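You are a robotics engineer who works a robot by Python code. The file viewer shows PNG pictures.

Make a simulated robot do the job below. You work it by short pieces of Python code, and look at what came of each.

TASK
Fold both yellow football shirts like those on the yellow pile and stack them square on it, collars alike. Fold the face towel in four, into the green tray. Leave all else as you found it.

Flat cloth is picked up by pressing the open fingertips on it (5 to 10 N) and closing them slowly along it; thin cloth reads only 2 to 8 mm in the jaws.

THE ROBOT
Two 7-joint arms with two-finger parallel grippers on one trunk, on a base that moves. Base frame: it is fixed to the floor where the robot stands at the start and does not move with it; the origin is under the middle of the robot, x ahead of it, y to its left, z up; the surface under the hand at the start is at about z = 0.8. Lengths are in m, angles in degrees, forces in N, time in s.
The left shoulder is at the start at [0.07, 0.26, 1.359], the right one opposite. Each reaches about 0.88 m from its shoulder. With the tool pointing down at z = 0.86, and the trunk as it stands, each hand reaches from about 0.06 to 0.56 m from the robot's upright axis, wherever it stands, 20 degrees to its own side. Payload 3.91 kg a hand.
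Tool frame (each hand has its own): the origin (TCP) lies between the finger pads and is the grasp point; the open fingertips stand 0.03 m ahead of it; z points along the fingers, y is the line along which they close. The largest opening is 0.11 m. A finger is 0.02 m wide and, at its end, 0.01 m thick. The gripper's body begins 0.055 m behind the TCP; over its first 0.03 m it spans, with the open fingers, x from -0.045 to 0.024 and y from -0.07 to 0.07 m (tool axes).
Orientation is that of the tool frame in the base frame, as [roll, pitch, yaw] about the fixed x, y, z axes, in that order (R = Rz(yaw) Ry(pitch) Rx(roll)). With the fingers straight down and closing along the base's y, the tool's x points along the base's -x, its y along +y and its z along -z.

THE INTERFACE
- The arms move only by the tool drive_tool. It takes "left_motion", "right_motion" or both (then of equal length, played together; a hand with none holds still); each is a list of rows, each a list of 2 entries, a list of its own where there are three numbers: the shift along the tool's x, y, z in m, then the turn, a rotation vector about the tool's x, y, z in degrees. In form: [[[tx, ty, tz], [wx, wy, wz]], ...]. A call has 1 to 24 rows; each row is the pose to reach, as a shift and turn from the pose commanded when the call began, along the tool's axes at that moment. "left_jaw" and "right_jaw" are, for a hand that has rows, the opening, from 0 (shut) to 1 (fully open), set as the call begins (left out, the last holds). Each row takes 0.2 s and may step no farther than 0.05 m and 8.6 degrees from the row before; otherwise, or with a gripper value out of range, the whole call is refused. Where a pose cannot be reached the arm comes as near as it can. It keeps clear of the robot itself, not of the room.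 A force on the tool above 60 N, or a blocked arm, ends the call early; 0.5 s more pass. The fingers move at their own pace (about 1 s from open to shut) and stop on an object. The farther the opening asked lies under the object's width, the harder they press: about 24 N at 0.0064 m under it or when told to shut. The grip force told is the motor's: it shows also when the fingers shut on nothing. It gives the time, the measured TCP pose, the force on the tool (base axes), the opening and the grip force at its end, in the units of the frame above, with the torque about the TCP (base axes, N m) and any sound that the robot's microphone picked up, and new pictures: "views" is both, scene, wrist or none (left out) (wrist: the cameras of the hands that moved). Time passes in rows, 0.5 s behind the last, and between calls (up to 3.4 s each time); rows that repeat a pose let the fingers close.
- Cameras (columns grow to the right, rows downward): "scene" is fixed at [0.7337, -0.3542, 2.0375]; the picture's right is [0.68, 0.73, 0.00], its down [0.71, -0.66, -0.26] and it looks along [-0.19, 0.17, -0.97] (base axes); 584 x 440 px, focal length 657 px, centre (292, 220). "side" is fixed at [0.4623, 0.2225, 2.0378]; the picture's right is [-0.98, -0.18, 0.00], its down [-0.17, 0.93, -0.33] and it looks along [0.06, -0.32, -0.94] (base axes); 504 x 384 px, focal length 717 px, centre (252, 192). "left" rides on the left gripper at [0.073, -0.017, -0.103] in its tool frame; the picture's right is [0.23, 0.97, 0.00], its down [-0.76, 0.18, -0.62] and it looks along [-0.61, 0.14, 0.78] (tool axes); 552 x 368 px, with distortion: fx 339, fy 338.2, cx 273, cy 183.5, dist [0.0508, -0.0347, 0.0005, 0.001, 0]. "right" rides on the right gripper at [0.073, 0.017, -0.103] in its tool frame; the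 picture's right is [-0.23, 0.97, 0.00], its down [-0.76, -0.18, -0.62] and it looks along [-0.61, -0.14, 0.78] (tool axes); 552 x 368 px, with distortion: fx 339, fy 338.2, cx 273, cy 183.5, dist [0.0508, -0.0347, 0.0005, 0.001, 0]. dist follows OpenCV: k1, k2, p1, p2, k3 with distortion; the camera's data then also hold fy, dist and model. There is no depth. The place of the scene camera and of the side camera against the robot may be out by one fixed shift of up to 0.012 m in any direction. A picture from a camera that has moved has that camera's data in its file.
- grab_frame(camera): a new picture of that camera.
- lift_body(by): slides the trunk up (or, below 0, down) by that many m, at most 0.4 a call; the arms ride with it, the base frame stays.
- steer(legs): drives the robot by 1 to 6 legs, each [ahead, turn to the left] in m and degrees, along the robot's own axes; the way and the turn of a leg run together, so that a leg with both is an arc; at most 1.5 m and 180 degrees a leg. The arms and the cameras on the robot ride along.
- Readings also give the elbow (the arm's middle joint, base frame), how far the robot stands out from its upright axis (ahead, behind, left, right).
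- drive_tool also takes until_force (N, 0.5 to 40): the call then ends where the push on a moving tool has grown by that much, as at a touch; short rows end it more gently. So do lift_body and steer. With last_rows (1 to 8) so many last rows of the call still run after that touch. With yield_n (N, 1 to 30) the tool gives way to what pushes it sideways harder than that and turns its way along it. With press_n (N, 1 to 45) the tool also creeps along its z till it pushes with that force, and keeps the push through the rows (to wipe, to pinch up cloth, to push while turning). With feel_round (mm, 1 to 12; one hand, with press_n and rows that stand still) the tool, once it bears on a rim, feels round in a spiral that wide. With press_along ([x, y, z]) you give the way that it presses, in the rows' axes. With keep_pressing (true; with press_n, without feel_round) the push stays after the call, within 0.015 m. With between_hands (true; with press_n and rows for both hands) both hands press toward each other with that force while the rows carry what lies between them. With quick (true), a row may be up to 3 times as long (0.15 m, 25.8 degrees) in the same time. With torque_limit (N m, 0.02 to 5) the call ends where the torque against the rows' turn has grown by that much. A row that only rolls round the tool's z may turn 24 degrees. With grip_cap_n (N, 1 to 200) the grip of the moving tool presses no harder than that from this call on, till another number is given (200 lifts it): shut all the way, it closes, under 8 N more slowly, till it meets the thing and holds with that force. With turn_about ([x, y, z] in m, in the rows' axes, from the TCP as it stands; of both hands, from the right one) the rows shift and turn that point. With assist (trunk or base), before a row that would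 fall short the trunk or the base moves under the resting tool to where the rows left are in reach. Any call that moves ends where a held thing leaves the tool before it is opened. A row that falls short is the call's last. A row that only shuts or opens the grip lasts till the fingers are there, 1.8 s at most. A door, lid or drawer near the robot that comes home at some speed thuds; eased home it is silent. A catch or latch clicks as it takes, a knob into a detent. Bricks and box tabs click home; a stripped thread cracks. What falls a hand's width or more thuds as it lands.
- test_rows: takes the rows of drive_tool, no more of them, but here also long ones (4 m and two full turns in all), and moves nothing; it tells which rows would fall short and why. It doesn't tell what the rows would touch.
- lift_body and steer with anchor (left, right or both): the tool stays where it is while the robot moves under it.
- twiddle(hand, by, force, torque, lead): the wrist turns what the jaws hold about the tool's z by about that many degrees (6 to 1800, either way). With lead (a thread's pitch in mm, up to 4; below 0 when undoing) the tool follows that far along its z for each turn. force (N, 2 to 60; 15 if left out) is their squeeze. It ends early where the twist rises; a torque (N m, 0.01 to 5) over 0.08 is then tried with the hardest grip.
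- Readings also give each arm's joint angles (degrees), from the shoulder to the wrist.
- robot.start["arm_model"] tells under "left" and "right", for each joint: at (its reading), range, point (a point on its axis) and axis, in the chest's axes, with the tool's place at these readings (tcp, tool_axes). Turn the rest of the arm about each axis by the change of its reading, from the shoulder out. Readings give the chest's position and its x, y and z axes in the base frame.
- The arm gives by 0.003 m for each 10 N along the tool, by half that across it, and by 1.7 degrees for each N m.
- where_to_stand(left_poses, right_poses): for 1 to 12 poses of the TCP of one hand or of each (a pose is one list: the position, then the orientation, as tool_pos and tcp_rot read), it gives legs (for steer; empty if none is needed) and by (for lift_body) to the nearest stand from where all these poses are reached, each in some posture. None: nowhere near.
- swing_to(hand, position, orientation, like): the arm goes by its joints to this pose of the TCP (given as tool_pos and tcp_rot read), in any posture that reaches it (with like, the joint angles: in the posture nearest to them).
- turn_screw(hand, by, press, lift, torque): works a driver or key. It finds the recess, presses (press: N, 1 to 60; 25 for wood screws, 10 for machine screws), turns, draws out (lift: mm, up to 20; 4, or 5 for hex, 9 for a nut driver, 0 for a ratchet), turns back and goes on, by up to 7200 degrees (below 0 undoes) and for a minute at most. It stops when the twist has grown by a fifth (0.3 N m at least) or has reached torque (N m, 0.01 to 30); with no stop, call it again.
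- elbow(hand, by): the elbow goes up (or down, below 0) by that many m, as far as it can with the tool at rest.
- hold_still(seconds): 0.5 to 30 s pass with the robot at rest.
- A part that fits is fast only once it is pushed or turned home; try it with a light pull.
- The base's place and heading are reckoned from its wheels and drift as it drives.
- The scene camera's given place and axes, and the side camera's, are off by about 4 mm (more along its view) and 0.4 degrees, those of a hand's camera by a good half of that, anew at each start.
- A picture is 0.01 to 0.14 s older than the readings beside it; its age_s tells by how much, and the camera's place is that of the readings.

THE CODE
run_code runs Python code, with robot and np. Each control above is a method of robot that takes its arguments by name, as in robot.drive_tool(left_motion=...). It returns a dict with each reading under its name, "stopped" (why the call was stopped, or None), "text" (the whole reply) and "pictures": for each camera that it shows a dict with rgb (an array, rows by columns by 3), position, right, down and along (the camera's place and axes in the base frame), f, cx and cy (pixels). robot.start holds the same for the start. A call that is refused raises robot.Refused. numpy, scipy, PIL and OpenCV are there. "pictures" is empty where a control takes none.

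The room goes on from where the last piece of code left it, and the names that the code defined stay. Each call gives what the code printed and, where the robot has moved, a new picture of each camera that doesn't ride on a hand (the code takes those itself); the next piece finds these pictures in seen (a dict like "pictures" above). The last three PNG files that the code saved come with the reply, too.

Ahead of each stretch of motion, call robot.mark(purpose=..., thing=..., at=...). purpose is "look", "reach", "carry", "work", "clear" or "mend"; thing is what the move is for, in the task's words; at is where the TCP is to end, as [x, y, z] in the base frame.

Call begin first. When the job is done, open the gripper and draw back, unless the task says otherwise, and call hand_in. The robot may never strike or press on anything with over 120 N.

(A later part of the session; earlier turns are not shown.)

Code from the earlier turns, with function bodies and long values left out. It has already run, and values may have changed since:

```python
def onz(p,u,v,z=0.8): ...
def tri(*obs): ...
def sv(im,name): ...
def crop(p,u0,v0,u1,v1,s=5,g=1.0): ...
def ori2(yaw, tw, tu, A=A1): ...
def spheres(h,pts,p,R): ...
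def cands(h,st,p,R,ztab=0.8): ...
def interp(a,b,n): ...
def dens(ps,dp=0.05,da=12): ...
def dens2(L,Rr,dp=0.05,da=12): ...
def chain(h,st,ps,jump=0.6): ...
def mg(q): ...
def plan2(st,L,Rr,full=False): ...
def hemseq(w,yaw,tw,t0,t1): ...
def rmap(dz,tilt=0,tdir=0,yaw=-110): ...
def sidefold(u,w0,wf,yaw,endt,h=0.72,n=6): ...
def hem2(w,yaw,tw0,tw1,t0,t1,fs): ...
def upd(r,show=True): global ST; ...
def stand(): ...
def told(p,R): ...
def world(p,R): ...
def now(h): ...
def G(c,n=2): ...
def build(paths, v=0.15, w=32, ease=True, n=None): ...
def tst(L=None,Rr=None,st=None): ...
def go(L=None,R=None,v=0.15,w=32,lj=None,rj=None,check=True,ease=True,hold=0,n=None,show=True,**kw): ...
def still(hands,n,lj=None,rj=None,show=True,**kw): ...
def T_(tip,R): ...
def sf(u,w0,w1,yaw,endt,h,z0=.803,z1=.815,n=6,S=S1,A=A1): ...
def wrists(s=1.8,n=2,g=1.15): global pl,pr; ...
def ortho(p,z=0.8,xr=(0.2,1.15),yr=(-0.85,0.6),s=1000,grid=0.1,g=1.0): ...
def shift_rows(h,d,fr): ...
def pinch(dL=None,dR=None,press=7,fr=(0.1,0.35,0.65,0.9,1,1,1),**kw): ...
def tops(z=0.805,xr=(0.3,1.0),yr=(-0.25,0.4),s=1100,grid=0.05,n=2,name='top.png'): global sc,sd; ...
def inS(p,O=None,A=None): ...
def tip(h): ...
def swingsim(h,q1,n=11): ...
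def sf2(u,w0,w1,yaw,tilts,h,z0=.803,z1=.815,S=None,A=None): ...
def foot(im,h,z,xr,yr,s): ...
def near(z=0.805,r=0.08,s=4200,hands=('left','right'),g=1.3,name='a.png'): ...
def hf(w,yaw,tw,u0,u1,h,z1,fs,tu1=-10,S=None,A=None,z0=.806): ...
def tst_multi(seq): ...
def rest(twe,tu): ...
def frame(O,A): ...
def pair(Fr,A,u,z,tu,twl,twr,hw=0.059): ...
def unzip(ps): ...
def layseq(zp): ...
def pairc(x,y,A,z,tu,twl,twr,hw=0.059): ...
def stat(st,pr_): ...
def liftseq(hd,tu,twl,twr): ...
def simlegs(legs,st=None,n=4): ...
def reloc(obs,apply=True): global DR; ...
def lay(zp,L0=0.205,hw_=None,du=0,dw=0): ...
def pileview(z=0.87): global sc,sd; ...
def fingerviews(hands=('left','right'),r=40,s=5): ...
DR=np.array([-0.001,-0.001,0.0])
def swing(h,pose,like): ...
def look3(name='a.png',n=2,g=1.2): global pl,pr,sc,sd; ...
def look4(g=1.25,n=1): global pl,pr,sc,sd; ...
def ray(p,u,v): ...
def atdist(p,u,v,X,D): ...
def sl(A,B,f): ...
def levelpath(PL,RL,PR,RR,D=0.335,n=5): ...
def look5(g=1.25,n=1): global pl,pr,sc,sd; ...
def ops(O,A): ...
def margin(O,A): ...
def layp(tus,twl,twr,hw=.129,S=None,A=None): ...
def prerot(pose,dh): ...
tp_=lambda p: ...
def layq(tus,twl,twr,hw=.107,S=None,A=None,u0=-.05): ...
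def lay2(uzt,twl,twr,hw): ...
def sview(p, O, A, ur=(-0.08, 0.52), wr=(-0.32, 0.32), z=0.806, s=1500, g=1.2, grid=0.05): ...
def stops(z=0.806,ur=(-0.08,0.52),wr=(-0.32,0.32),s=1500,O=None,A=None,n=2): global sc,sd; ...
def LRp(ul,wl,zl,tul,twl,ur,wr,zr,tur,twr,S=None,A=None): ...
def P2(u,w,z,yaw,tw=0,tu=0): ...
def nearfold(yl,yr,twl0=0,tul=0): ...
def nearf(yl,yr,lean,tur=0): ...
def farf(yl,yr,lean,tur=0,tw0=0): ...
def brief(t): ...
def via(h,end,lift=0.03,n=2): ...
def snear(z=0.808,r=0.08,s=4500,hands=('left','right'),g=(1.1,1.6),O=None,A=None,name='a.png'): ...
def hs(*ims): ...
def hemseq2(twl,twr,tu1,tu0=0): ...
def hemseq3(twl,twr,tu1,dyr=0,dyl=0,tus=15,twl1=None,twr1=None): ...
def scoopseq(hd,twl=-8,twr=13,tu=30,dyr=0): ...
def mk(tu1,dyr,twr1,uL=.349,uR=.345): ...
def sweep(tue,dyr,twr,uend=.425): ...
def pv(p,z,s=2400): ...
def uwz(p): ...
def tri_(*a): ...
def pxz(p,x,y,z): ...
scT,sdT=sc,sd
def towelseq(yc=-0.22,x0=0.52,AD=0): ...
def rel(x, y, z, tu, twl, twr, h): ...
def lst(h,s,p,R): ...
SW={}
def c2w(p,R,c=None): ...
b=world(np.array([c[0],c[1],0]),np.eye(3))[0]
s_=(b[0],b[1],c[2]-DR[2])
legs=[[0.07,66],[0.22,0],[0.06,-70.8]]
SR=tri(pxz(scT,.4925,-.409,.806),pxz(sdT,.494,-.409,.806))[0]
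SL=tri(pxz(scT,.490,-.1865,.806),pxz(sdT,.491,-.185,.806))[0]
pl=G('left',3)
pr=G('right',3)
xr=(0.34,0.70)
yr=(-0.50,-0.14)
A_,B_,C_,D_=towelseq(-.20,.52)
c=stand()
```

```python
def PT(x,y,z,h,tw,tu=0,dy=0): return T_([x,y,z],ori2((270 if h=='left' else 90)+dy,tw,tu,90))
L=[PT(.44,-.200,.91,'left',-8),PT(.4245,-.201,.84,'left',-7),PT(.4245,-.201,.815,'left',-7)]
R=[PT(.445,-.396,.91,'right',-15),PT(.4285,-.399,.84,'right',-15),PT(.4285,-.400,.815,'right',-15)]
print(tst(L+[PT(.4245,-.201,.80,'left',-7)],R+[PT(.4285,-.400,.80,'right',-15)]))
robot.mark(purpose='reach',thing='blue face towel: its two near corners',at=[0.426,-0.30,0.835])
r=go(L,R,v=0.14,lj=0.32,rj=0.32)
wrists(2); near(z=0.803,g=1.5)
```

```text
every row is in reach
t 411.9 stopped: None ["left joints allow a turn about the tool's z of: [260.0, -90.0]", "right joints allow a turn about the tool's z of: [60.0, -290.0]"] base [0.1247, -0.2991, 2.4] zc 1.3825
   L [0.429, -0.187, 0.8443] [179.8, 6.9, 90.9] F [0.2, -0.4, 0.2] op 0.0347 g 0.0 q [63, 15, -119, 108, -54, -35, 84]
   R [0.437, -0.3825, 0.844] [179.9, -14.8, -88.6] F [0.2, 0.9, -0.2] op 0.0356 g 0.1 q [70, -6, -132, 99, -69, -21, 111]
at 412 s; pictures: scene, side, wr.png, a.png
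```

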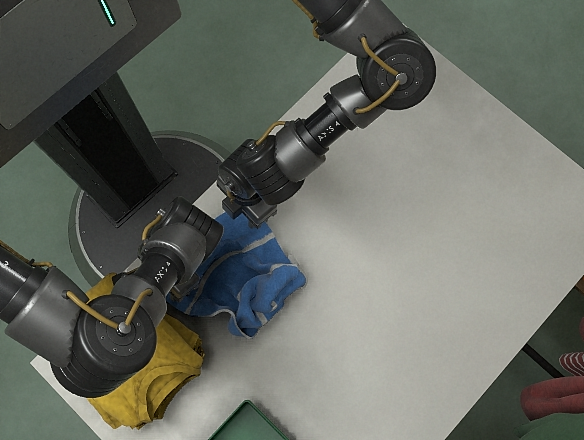

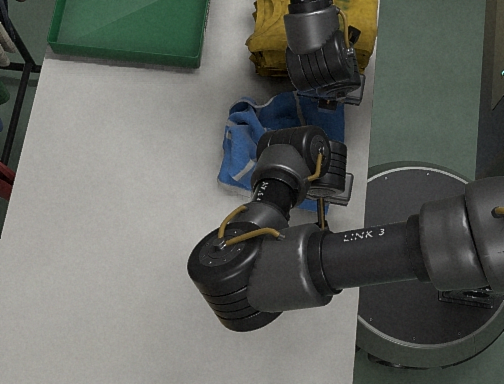

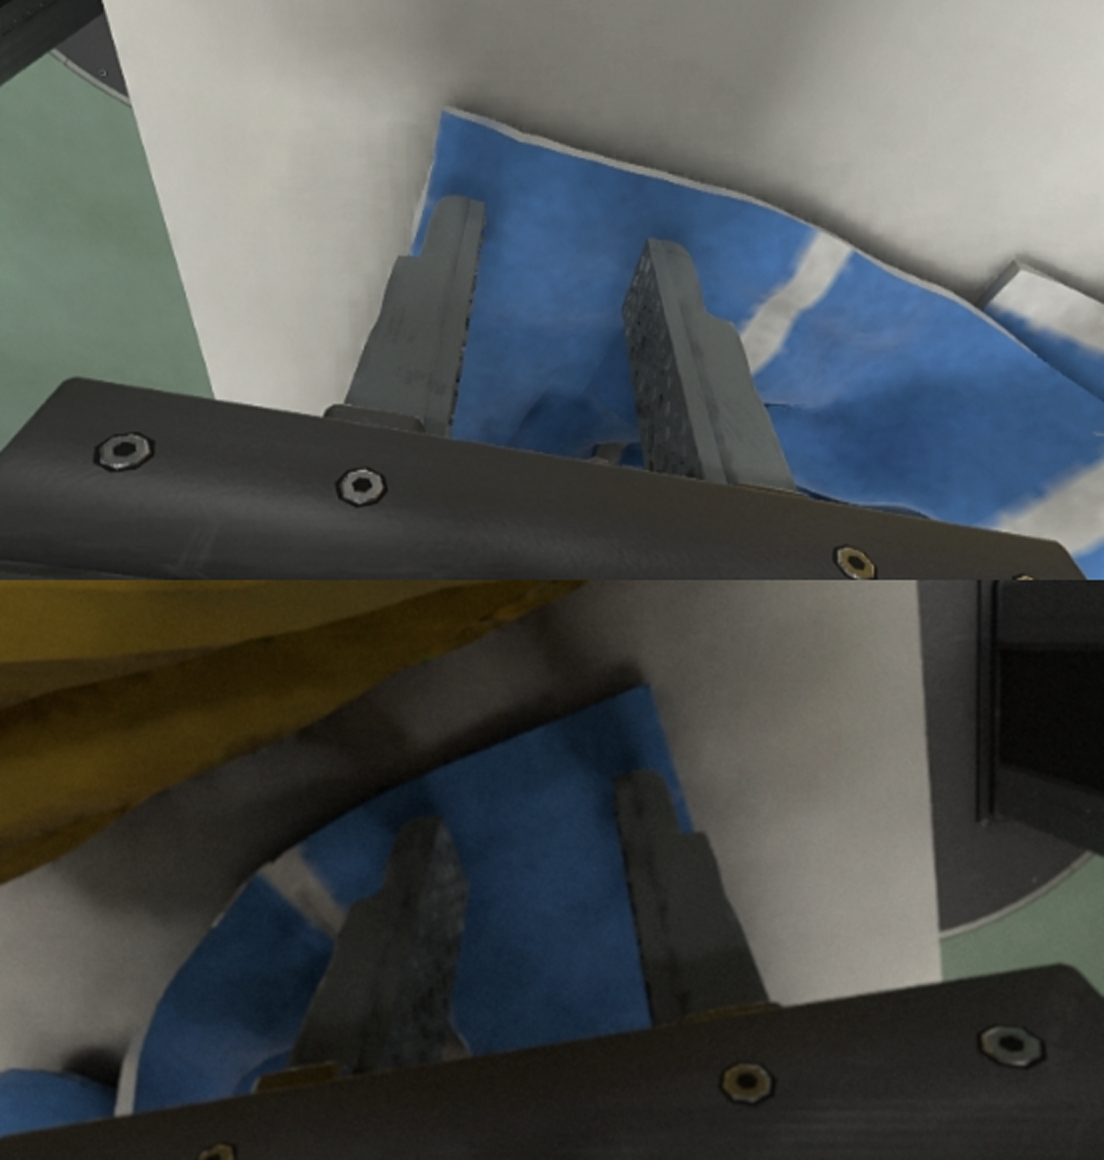

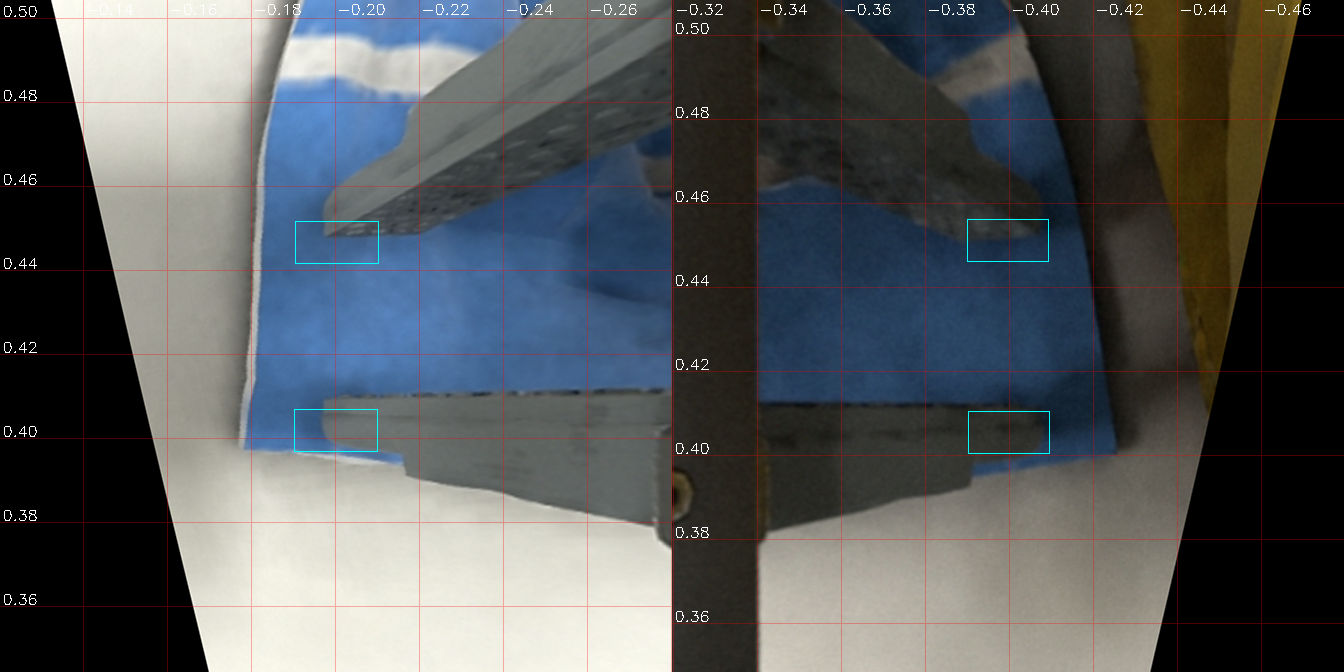

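```python
go([PT(.4245,-.201,.808,'left',-7)],[PT(.4285,-.399,.809,'right',-15)],n=1,show=False)
r=still(('left','right'),3,press_n=7)
robot.mark(purpose='work',thing='blue face towel: pinch the two corners',at=[0.44,-0.30,0.833])
ex=np.array([1.,0,0])
r=pinch(0.012*ex,0.012*ex,fr=(0.7,1,1,1,1,1,1),press=7)
wrists(2); print(tip('left'),tip('right'))
```

```text
t 413.6 stopped: None ["left joints allow a turn about the tool's z of: [260.0, -100.0]", "right joints allow a turn about the tool's z of: [60.0, -280.0]"] base [0.1248, -0.2991, 2.4] zc 1.3828
   L [0.4294, -0.1884, 0.8342] [-179.9, 7.3, 91.4] F [0.3, -0.2, 5.9] op 0.0347 g 0.0 q [62, 16, -119, 106, -52, -35, 82]
   R [0.4373, -0.3819, 0.8346] [-179.7, -15.1, -89.2] F [0.5, 2.6, 6.7] op 0.0353 g 0.0 q [68, -6, -132, 97, -68, -22, 110]
t 415.3 stopped: None ["left joints allow a turn about the tool's z of: [260.0, -100.0]", "right joints allow a turn about the tool's z of: [70.0, -280.0]"] base [0.1248, -0.2991, 2.4] zc 1.3825
   L [0.4407, -0.1891, 0.8343] [-179.8, 7.2, 91.4] F [-0.2, -0.8, 5.4] op 0.0043 g 24.1 q [62, 16, -118, 104, -52, -33, 81]
   R [0.4492, -0.3828, 0.8346] [179.9, -15.1, -89.0] F [-0.6, 1.0, 6.9] op 0.0073 g 3.8 q [69, -5, -132, 95, -68, -20, 107]
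[ 0.4358 -0.2027  0.8045] [ 0.4404 -0.4006  0.8056]
at 415 s; pictures: scene, side, wr.png
```

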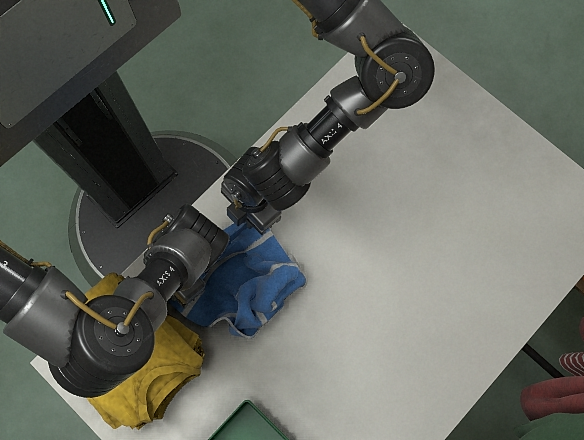

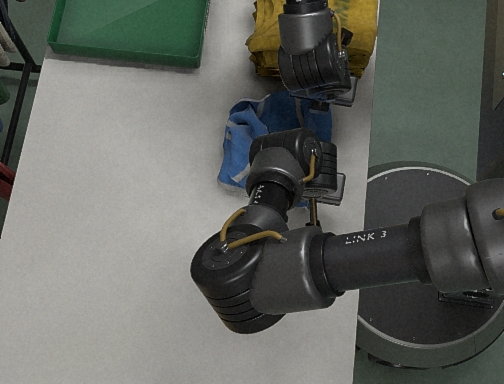

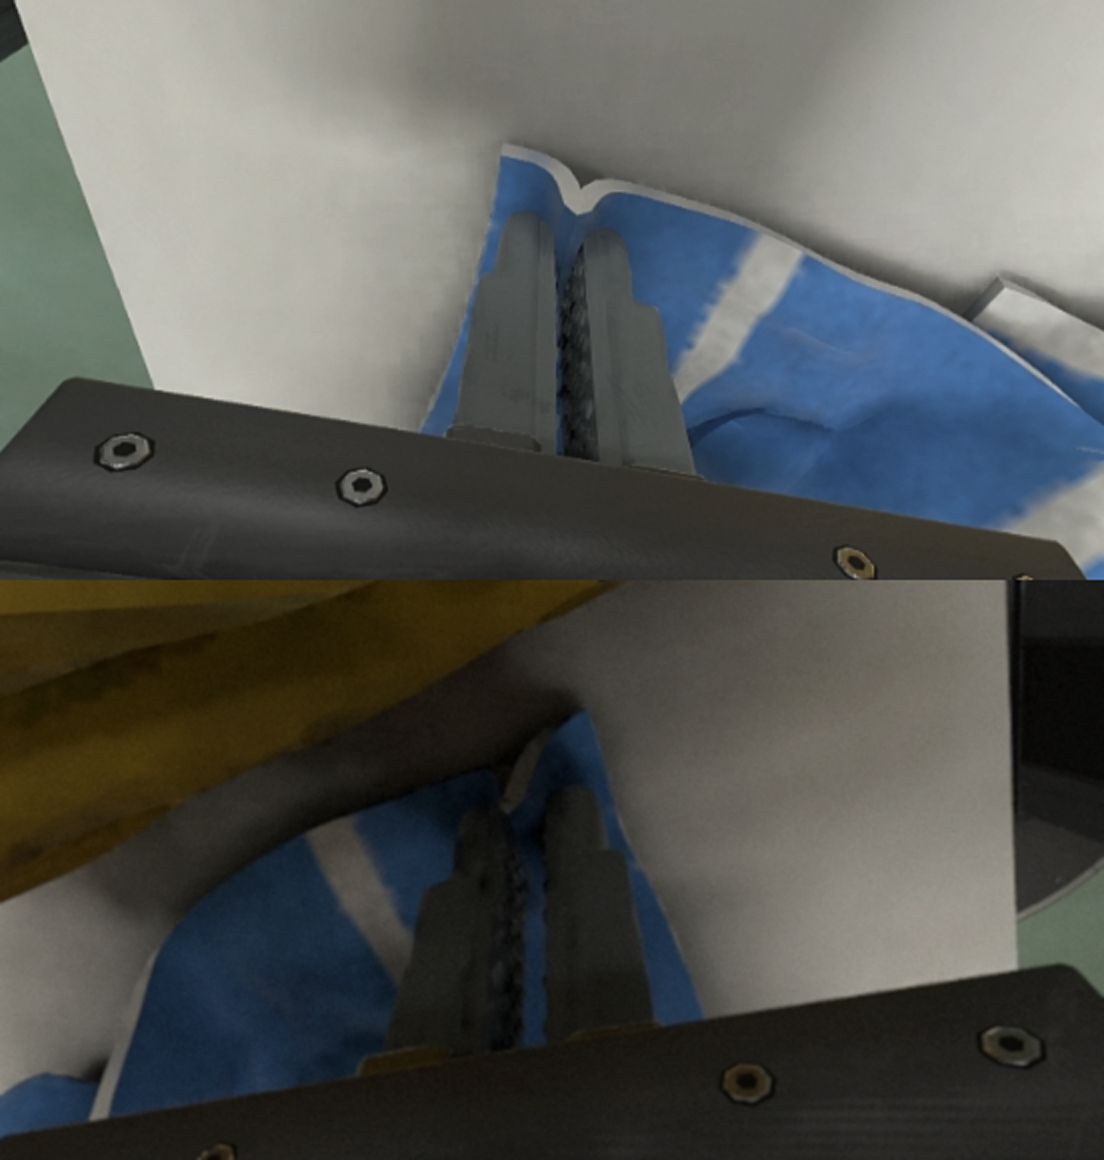

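```python
tl_,tr_=tip('left'),tip('right'); hT=np.linalg.norm((tl_-tr_)[:2])/2+0.001; print(hT)
robot.mark(purpose='work',thing='blue face towel: lift it to hang out flat',at=[0.53,-0.20,1.23])
ps=[pairc(.439,-.300,90.8,.825,0,-7,-15,hT),pairc(.45,-.287,90.4,.88,0,-8,-12,hT),pairc(.468,-.268,90,.95,0,-9,-7,hT)]
r=go(*unzip(ps),v=0.10,lj=0,rj=0,grip_cap_n=200)
wrists(2)
```

```text
0.09997010633080124
t 417.8 stopped: None ["left joints allow a turn about the tool's z of: [270.0, -80.0]", "right joints allow a turn about the tool's z of: [50.0, -290.0]"] base [0.1247, -0.2991, 2.4] zc 1.3823
   L [0.4734, -0.1527, 0.9773] [-179.8, 9.0, 91.3] F [0.1, -0.4, -0.6] op 0.0043 g 24.7 q [80, 24, -112, 125, -64, -23, 95]
   R [0.4763, -0.3537, 0.9772] [-179.8, -7.1, -89.1] F [0.3, 0.5, -0.5] op 0.0066 g 2.9 q [86, -1, -119, 115, -72, -13, 117]
at 418 s; pictures: scene, side, wr.png
```

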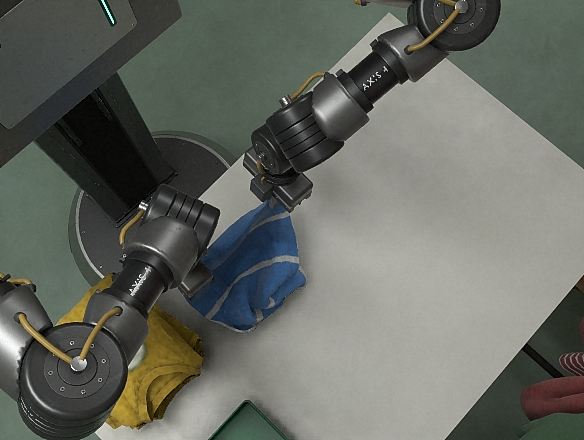

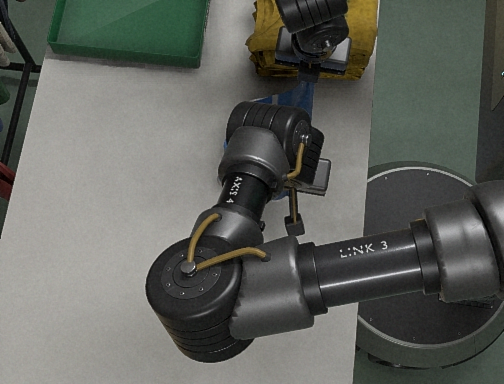

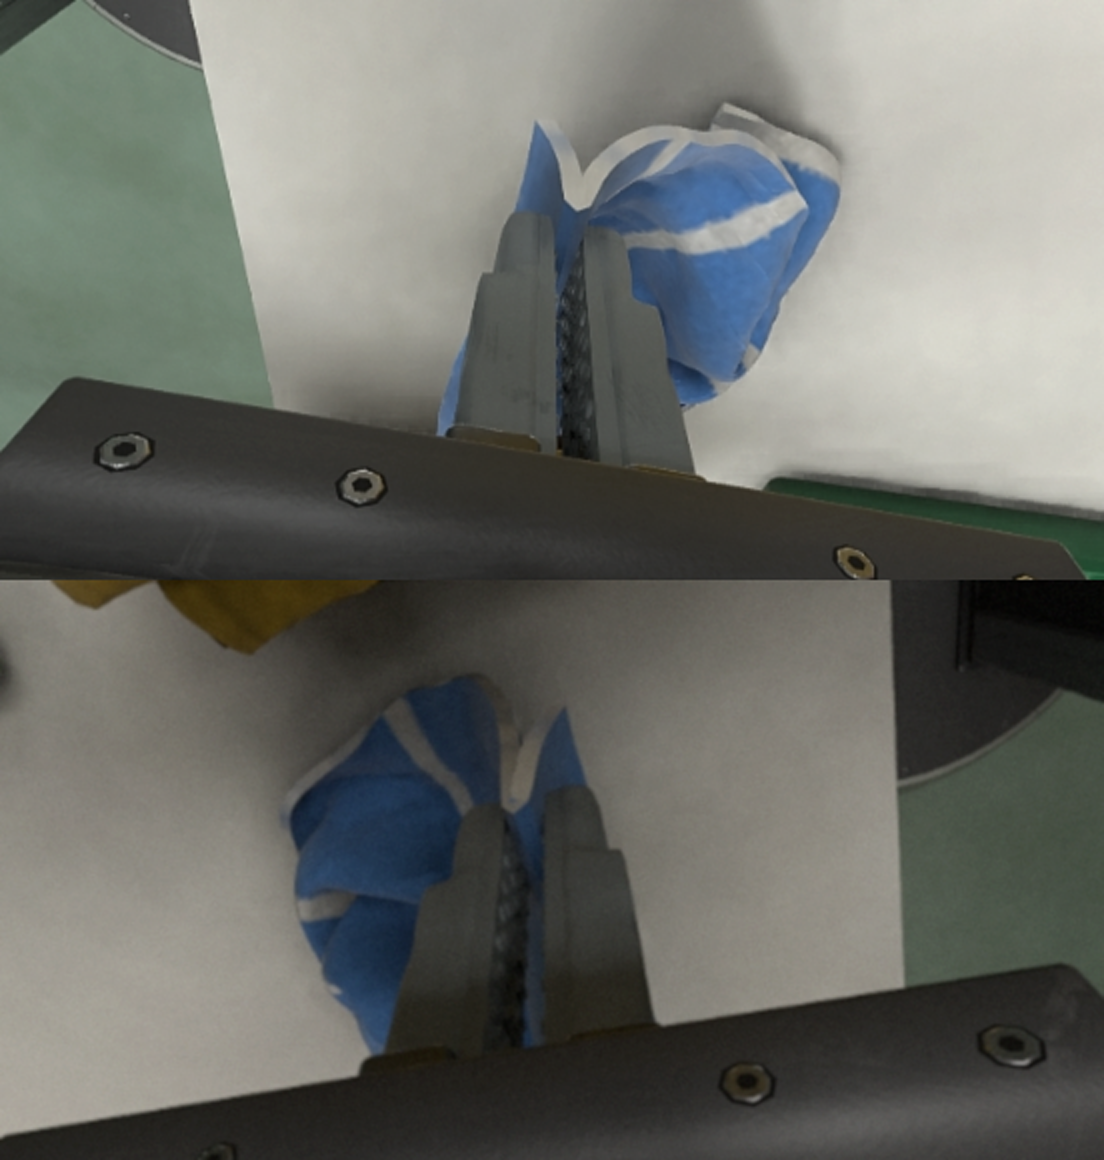

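```python
ps=[pairc(.495,-.24,90,1.04,0,-10,0,hT),pairc(.52,-.21,90,1.13,0,-10,7,hT),pairc(.525,-.20,90,1.19,0,-10,10,hT)]
r=go(*unzip(ps),v=0.12,lj=0,rj=0,grip_cap_n=200)
wrists(2)
sc=G('scene',3); sd=G('side',3)
sv(np.hstack([crop(sc,170,170,370,370,4,1.3),crop(sd,160,60,360,260,4,1.4)]),'a.png')
```

```text
t 421.0 stopped: None ["left joints allow a turn about the tool's z of: [260.0, -70.0]", "right joints allow a turn about the tool's z of: [60.0, -290.0]"] base [0.1247, -0.2991, 2.4] zc 1.383
   L [0.5265, -0.0832, 1.2195] [179.8, 10.1, 90.8] F [-0.1, 0.0, -0.5] op 0.0043 g 23.9 q [114, 39, -102, 131, -70, 16, 94]
   R [0.5314, -0.2931, 1.2193] [180.0, 9.8, -88.7] F [-0.1, -0.1, -0.5] op 0.0066 g 2.0 q [113, 10, -99, 119, -65, 14, 113]
at 426 s; pictures: scene, side, wr.png, a.png
```

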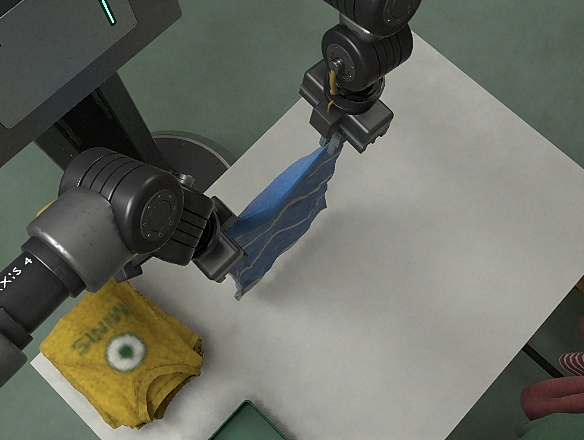

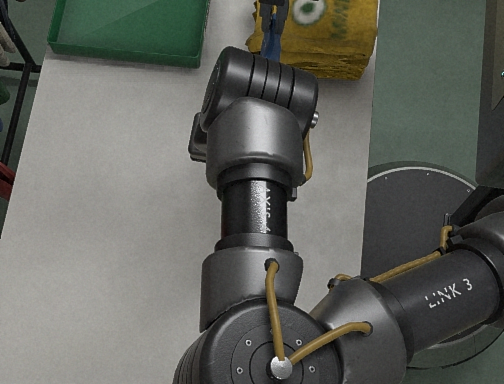

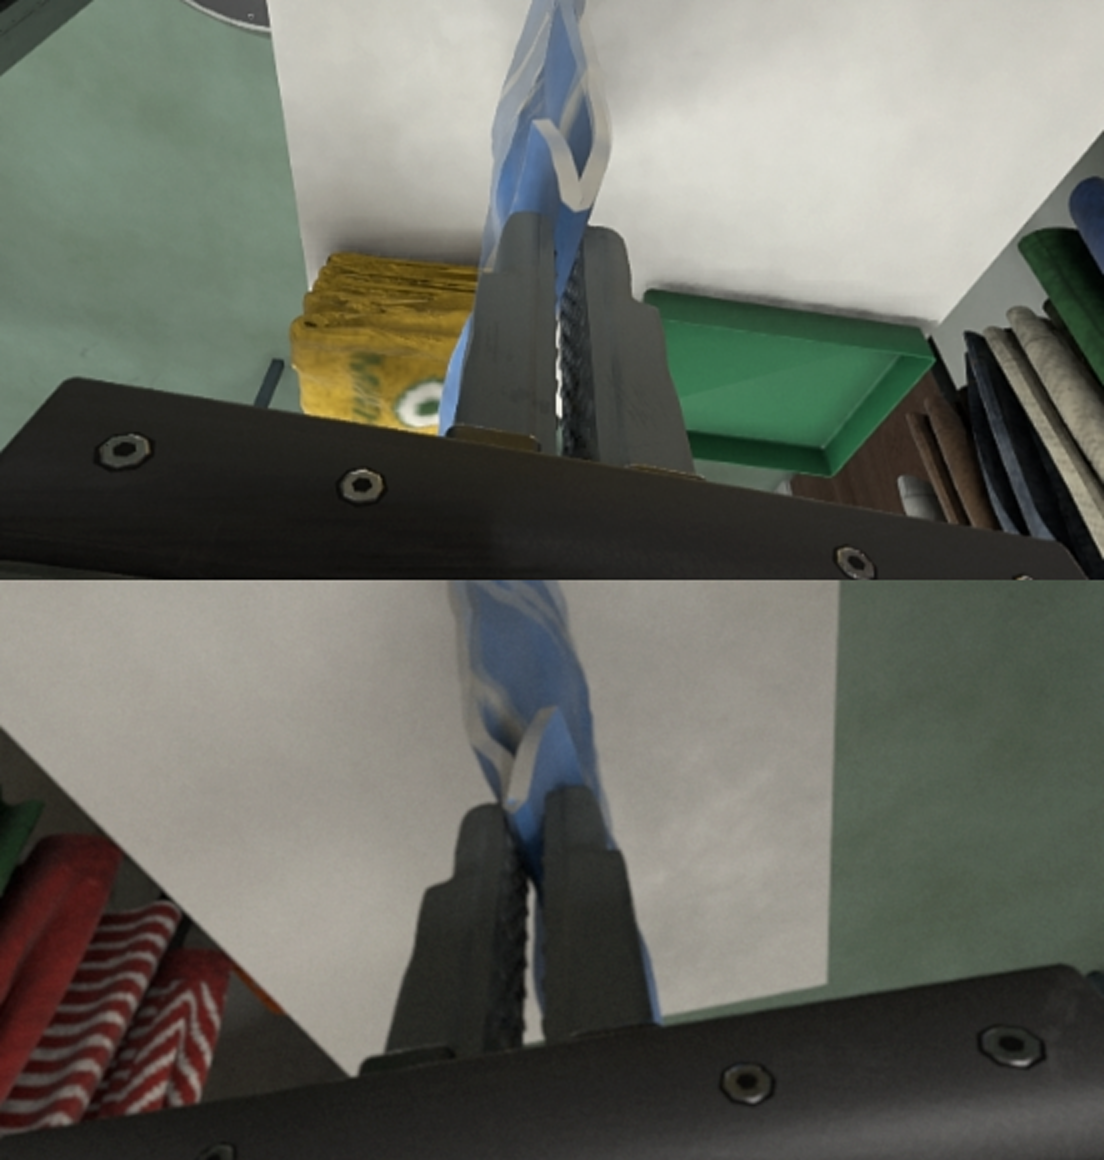

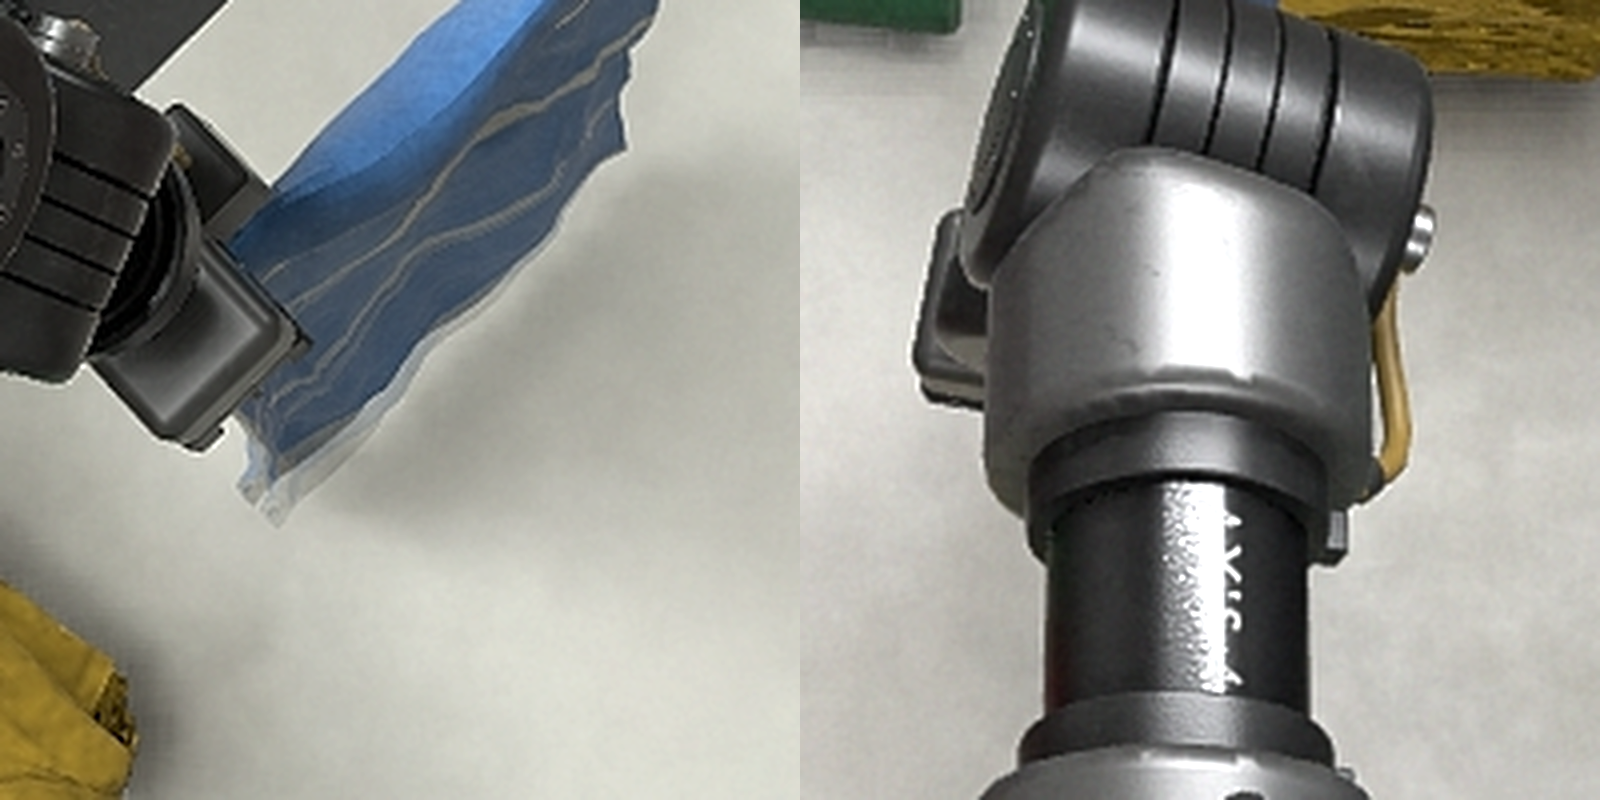

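```python
for px in [(170+262/4,170+515/4),(170+627/4,170+150/4)]:
    print([onz(sc,*px,z).round(3) for z in (.82,.84,.86,.88)])
print(tip('left'),tip('right'))
fw=[pairc(x,-.20,90,z,t,-10,10,hT) for x,z,t in [(.505,1.165,3),(.515,1.145,3),(.55,1.125,3),(.60,1.10,2),(.655,1.06,0),(.715,1.0,-3),(.742,.957,-5),(.742,.943,-5)]]
bk=[pairc(x,-.20,90,z,t,-10,10,hT) for x,z,t in [(.69,.935,-5),(.63,.895,-5),(.585,.845,-5),(.57,.81,0)]]
print(tst(*unzip(fw+bk)))
```

```text
[array([ 0.536, -0.323,  0.82 ]), array([ 0.539, -0.323,  0.84 ]), array([ 0.542, -0.324,  0.86 ]), array([ 0.545, -0.324,  0.88 ])]
[array([ 0.523, -0.077,  0.82 ]), array([ 0.527, -0.082,  0.84 ]), array([ 0.53 , -0.086,  0.86 ]), array([ 0.534, -0.091,  0.88 ])]
[ 0.5239 -0.1     1.19  ] [ 0.5244 -0.2996  1.1897]
every row is in reach
at 426 s; pictures: scene, side
```

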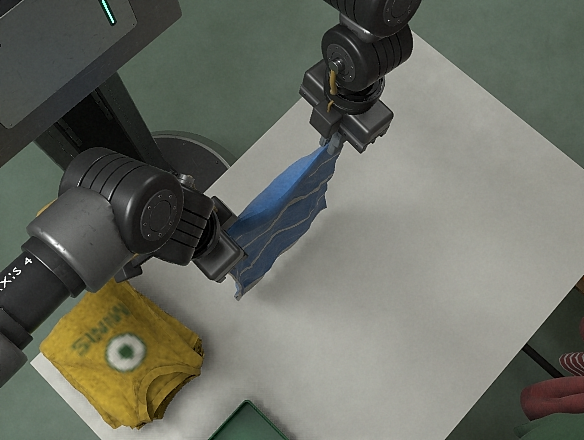

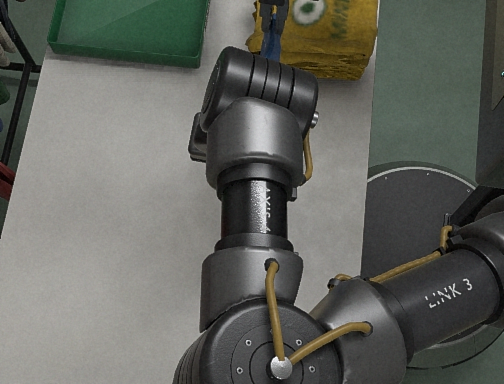

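```python
fw=[pairc(x,-.20,90,z,t,-10,10,hT) for x,z,t in [(.512,1.175,3),(.52,1.157,3),(.555,1.135,3),(.60,1.111,2),(.655,1.07,0),(.715,1.01,-3),(.744,.966,-5),(.745,.95,-5)]]
robot.mark(purpose='work',thing='blue face towel: lay its free half flat',at=[0.745,-0.20,0.98])
r=go(*unzip(fw),v=0.11,lj=0,rj=0,grip_cap_n=200)
wrists(2)
sc=G('scene',2); sd=G('side',2)
xr=(0.45,0.80); yr=(-0.38,-0.03)
sv(np.vstack([np.hstack([ortho(sc,0.803,xr,yr,2200,0.05,1.1),ortho(sd,0.803,xr,yr,2200,0.05,1.1)]),np.hstack([ortho(pl,0.803,xr,yr,2200,0.05,1.1),ortho(pr,0.803,xr,yr,2200,0.05,1.6)])]),'top.png')
```

```text
t 430.2 stopped: None ["left joints allow a turn about the tool's z of: [240.0, -140.0]", "right joints allow a turn about the tool's z of: [200.0, -260.0]"] base [0.1247, -0.2991, 2.4] zc 1.3825
   L [0.745, -0.0774, 0.9789] [174.9, 9.7, 90.4] F [-0.1, -0.2, -0.1] op 0.0043 g 23.8 q [86, 20, -115, 67, -53, 9, 50]
   R [0.7496, -0.2881, 0.9789] [-175.0, 10.1, -87.9] F [0.1, -0.2, -0.4] op 0.0066 g 2.1 q [86, -3, -121, 56, -50, 13, 66]
at 430 s; pictures: scene, side, wr.png, top.png
```

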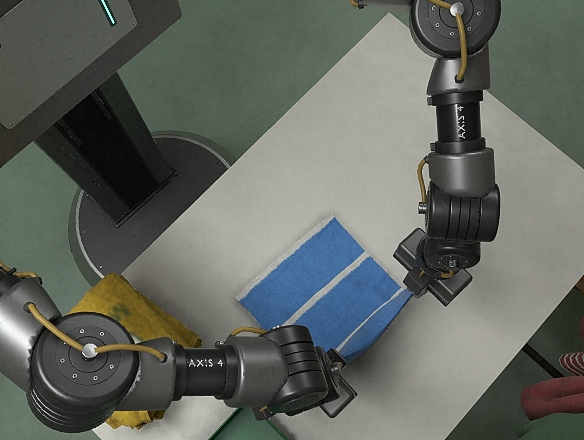

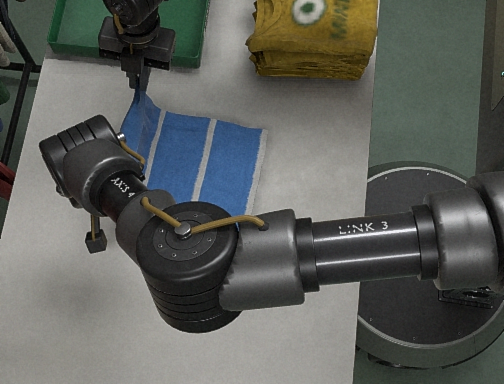

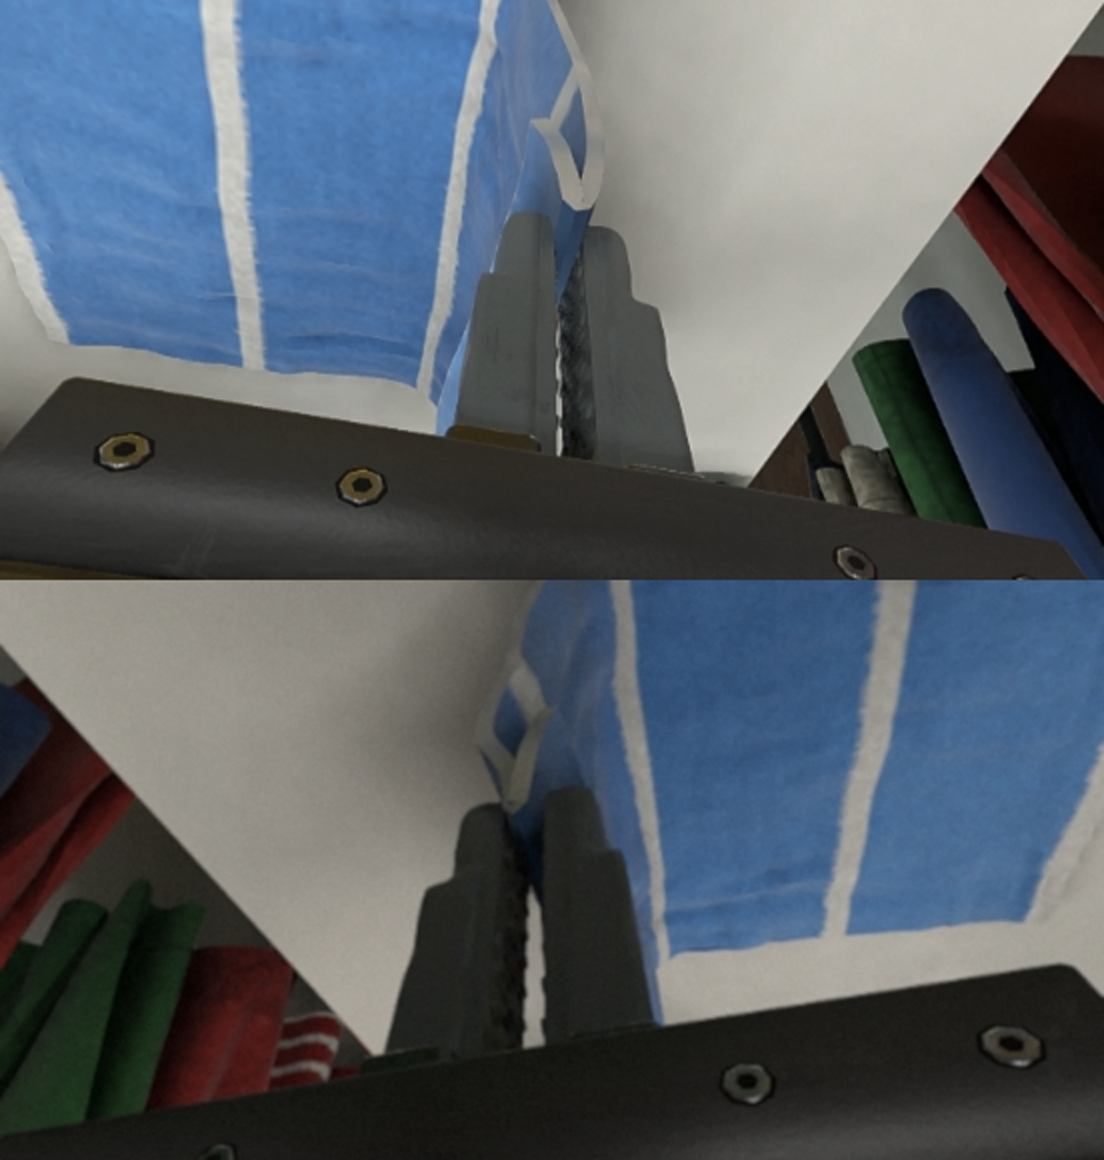

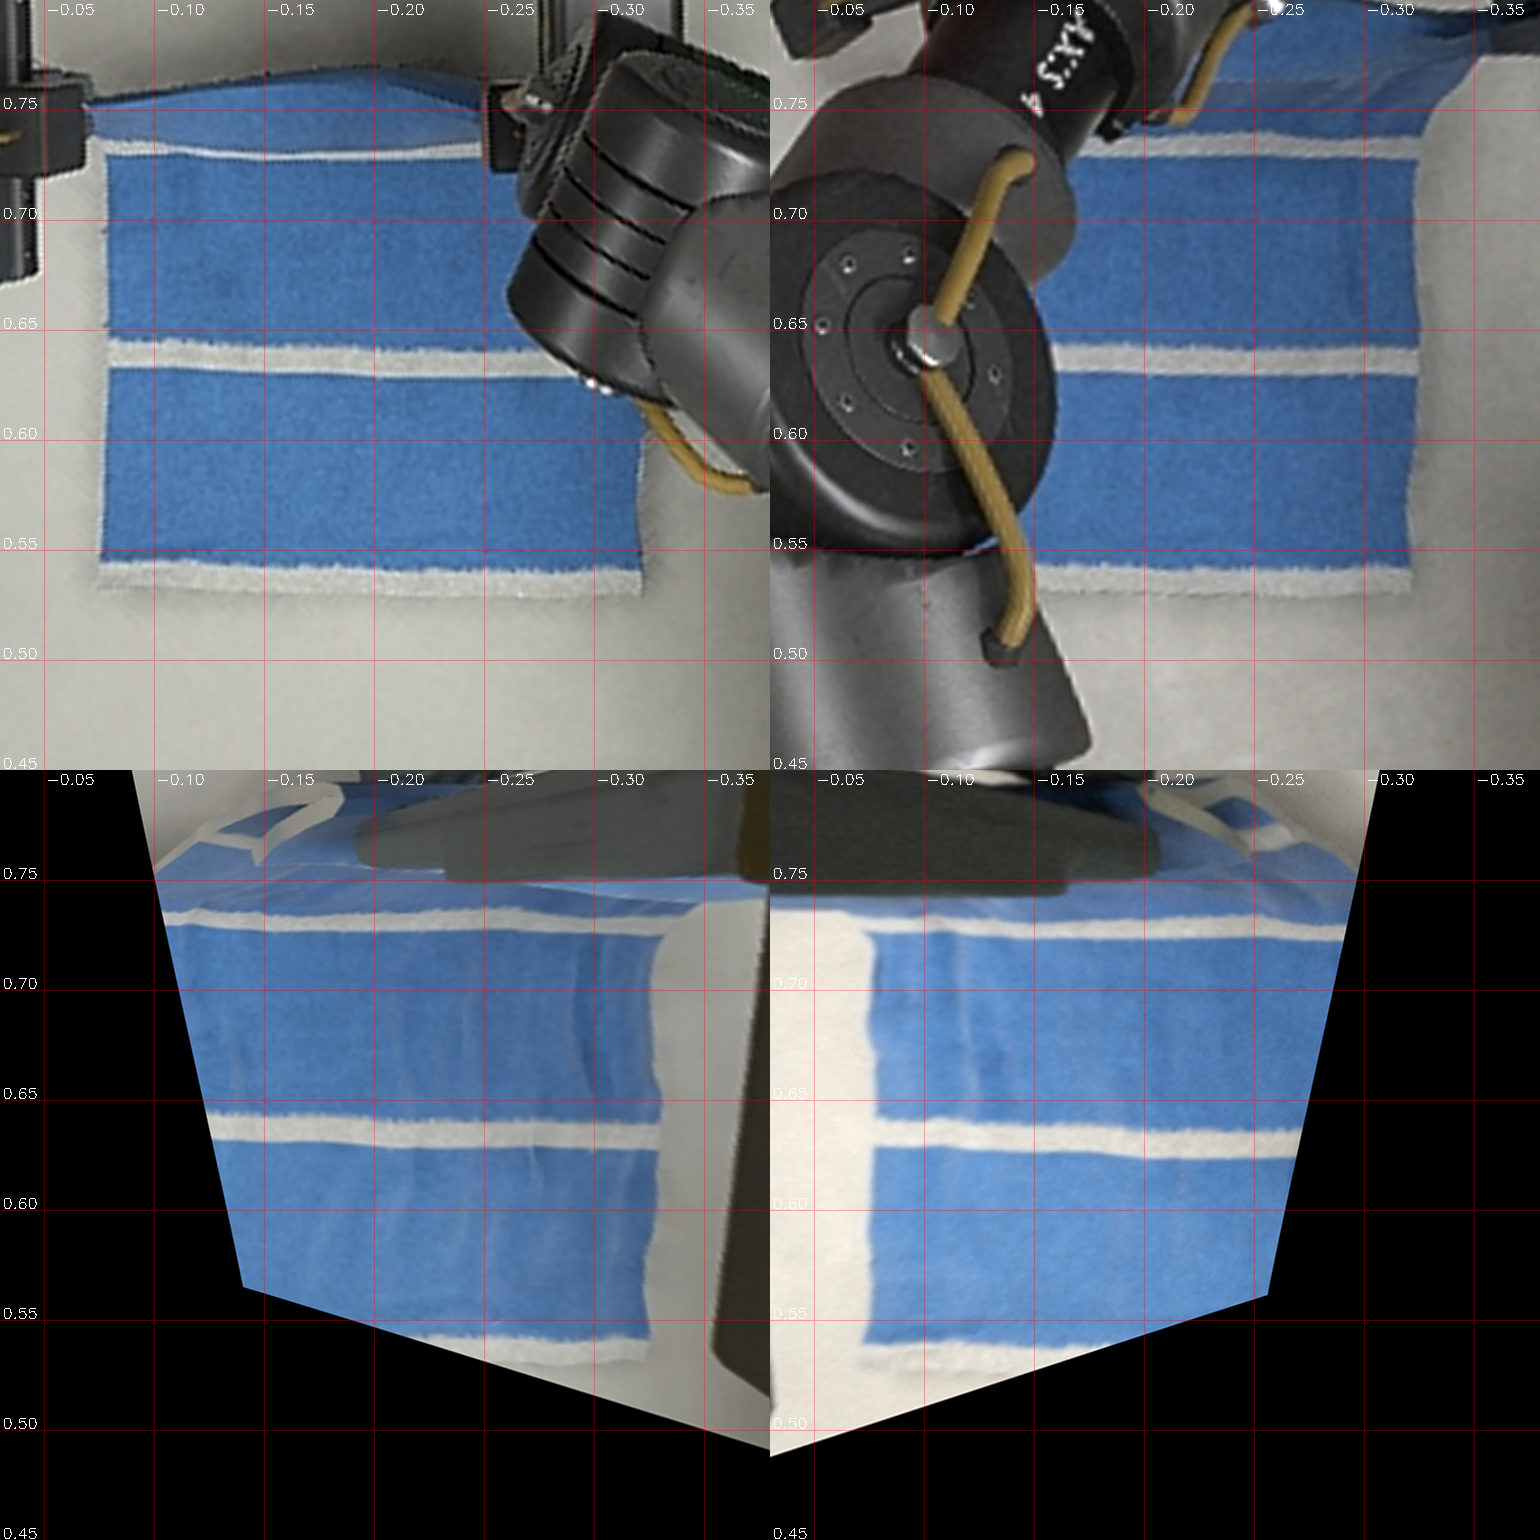

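```python
bk=[pairc(x,-.1985,89.5,z,t,-tw,tw,hT) for x,z,t,tw in [(.712,.946,-5,10),(.667,.927,-5,9),(.622,.889,-5,8),(.590,.845,-4,6),(.573,.815,-2,5)]]
robot.mark(purpose='work',thing='blue face towel: first fold, edge onto edge',at=[0.573,-0.1985,0.845])
r=go(*unzip(bk),v=0.11,lj=0,rj=0,grip_cap_n=200)
wrists(2); near(z=0.804,g=1.3,r=0.09,s=4200)
tops(z=0.805,xr=(0.45,0.80),yr=(-0.38,-0.03),s=2200)
```

```text
t 433.5 stopped: None ["left joints allow a turn about the tool's z of: [240.0, -130.0]", "right joints allow a turn about the tool's z of: [160.0, -270.0]"] base [0.1247, -0.2991, 2.4] zc 1.3833
   L [0.5737, -0.0853, 0.848] [177.5, 5.2, 90.6] F [-1.3, -0.9, 7.9] op 0.0043 g 24.2 q [72, 25, -120, 90, -46, -16, 61]
   R [0.5762, -0.2885, 0.8473] [-177.8, 4.9, -89.3] F [-1.1, -0.1, 4.8] op 0.0069 g 3.0 q [73, -2, -125, 77, -48, -11, 82]
at 434 s; pictures: scene, side, wr.png, a.png, top.png
```

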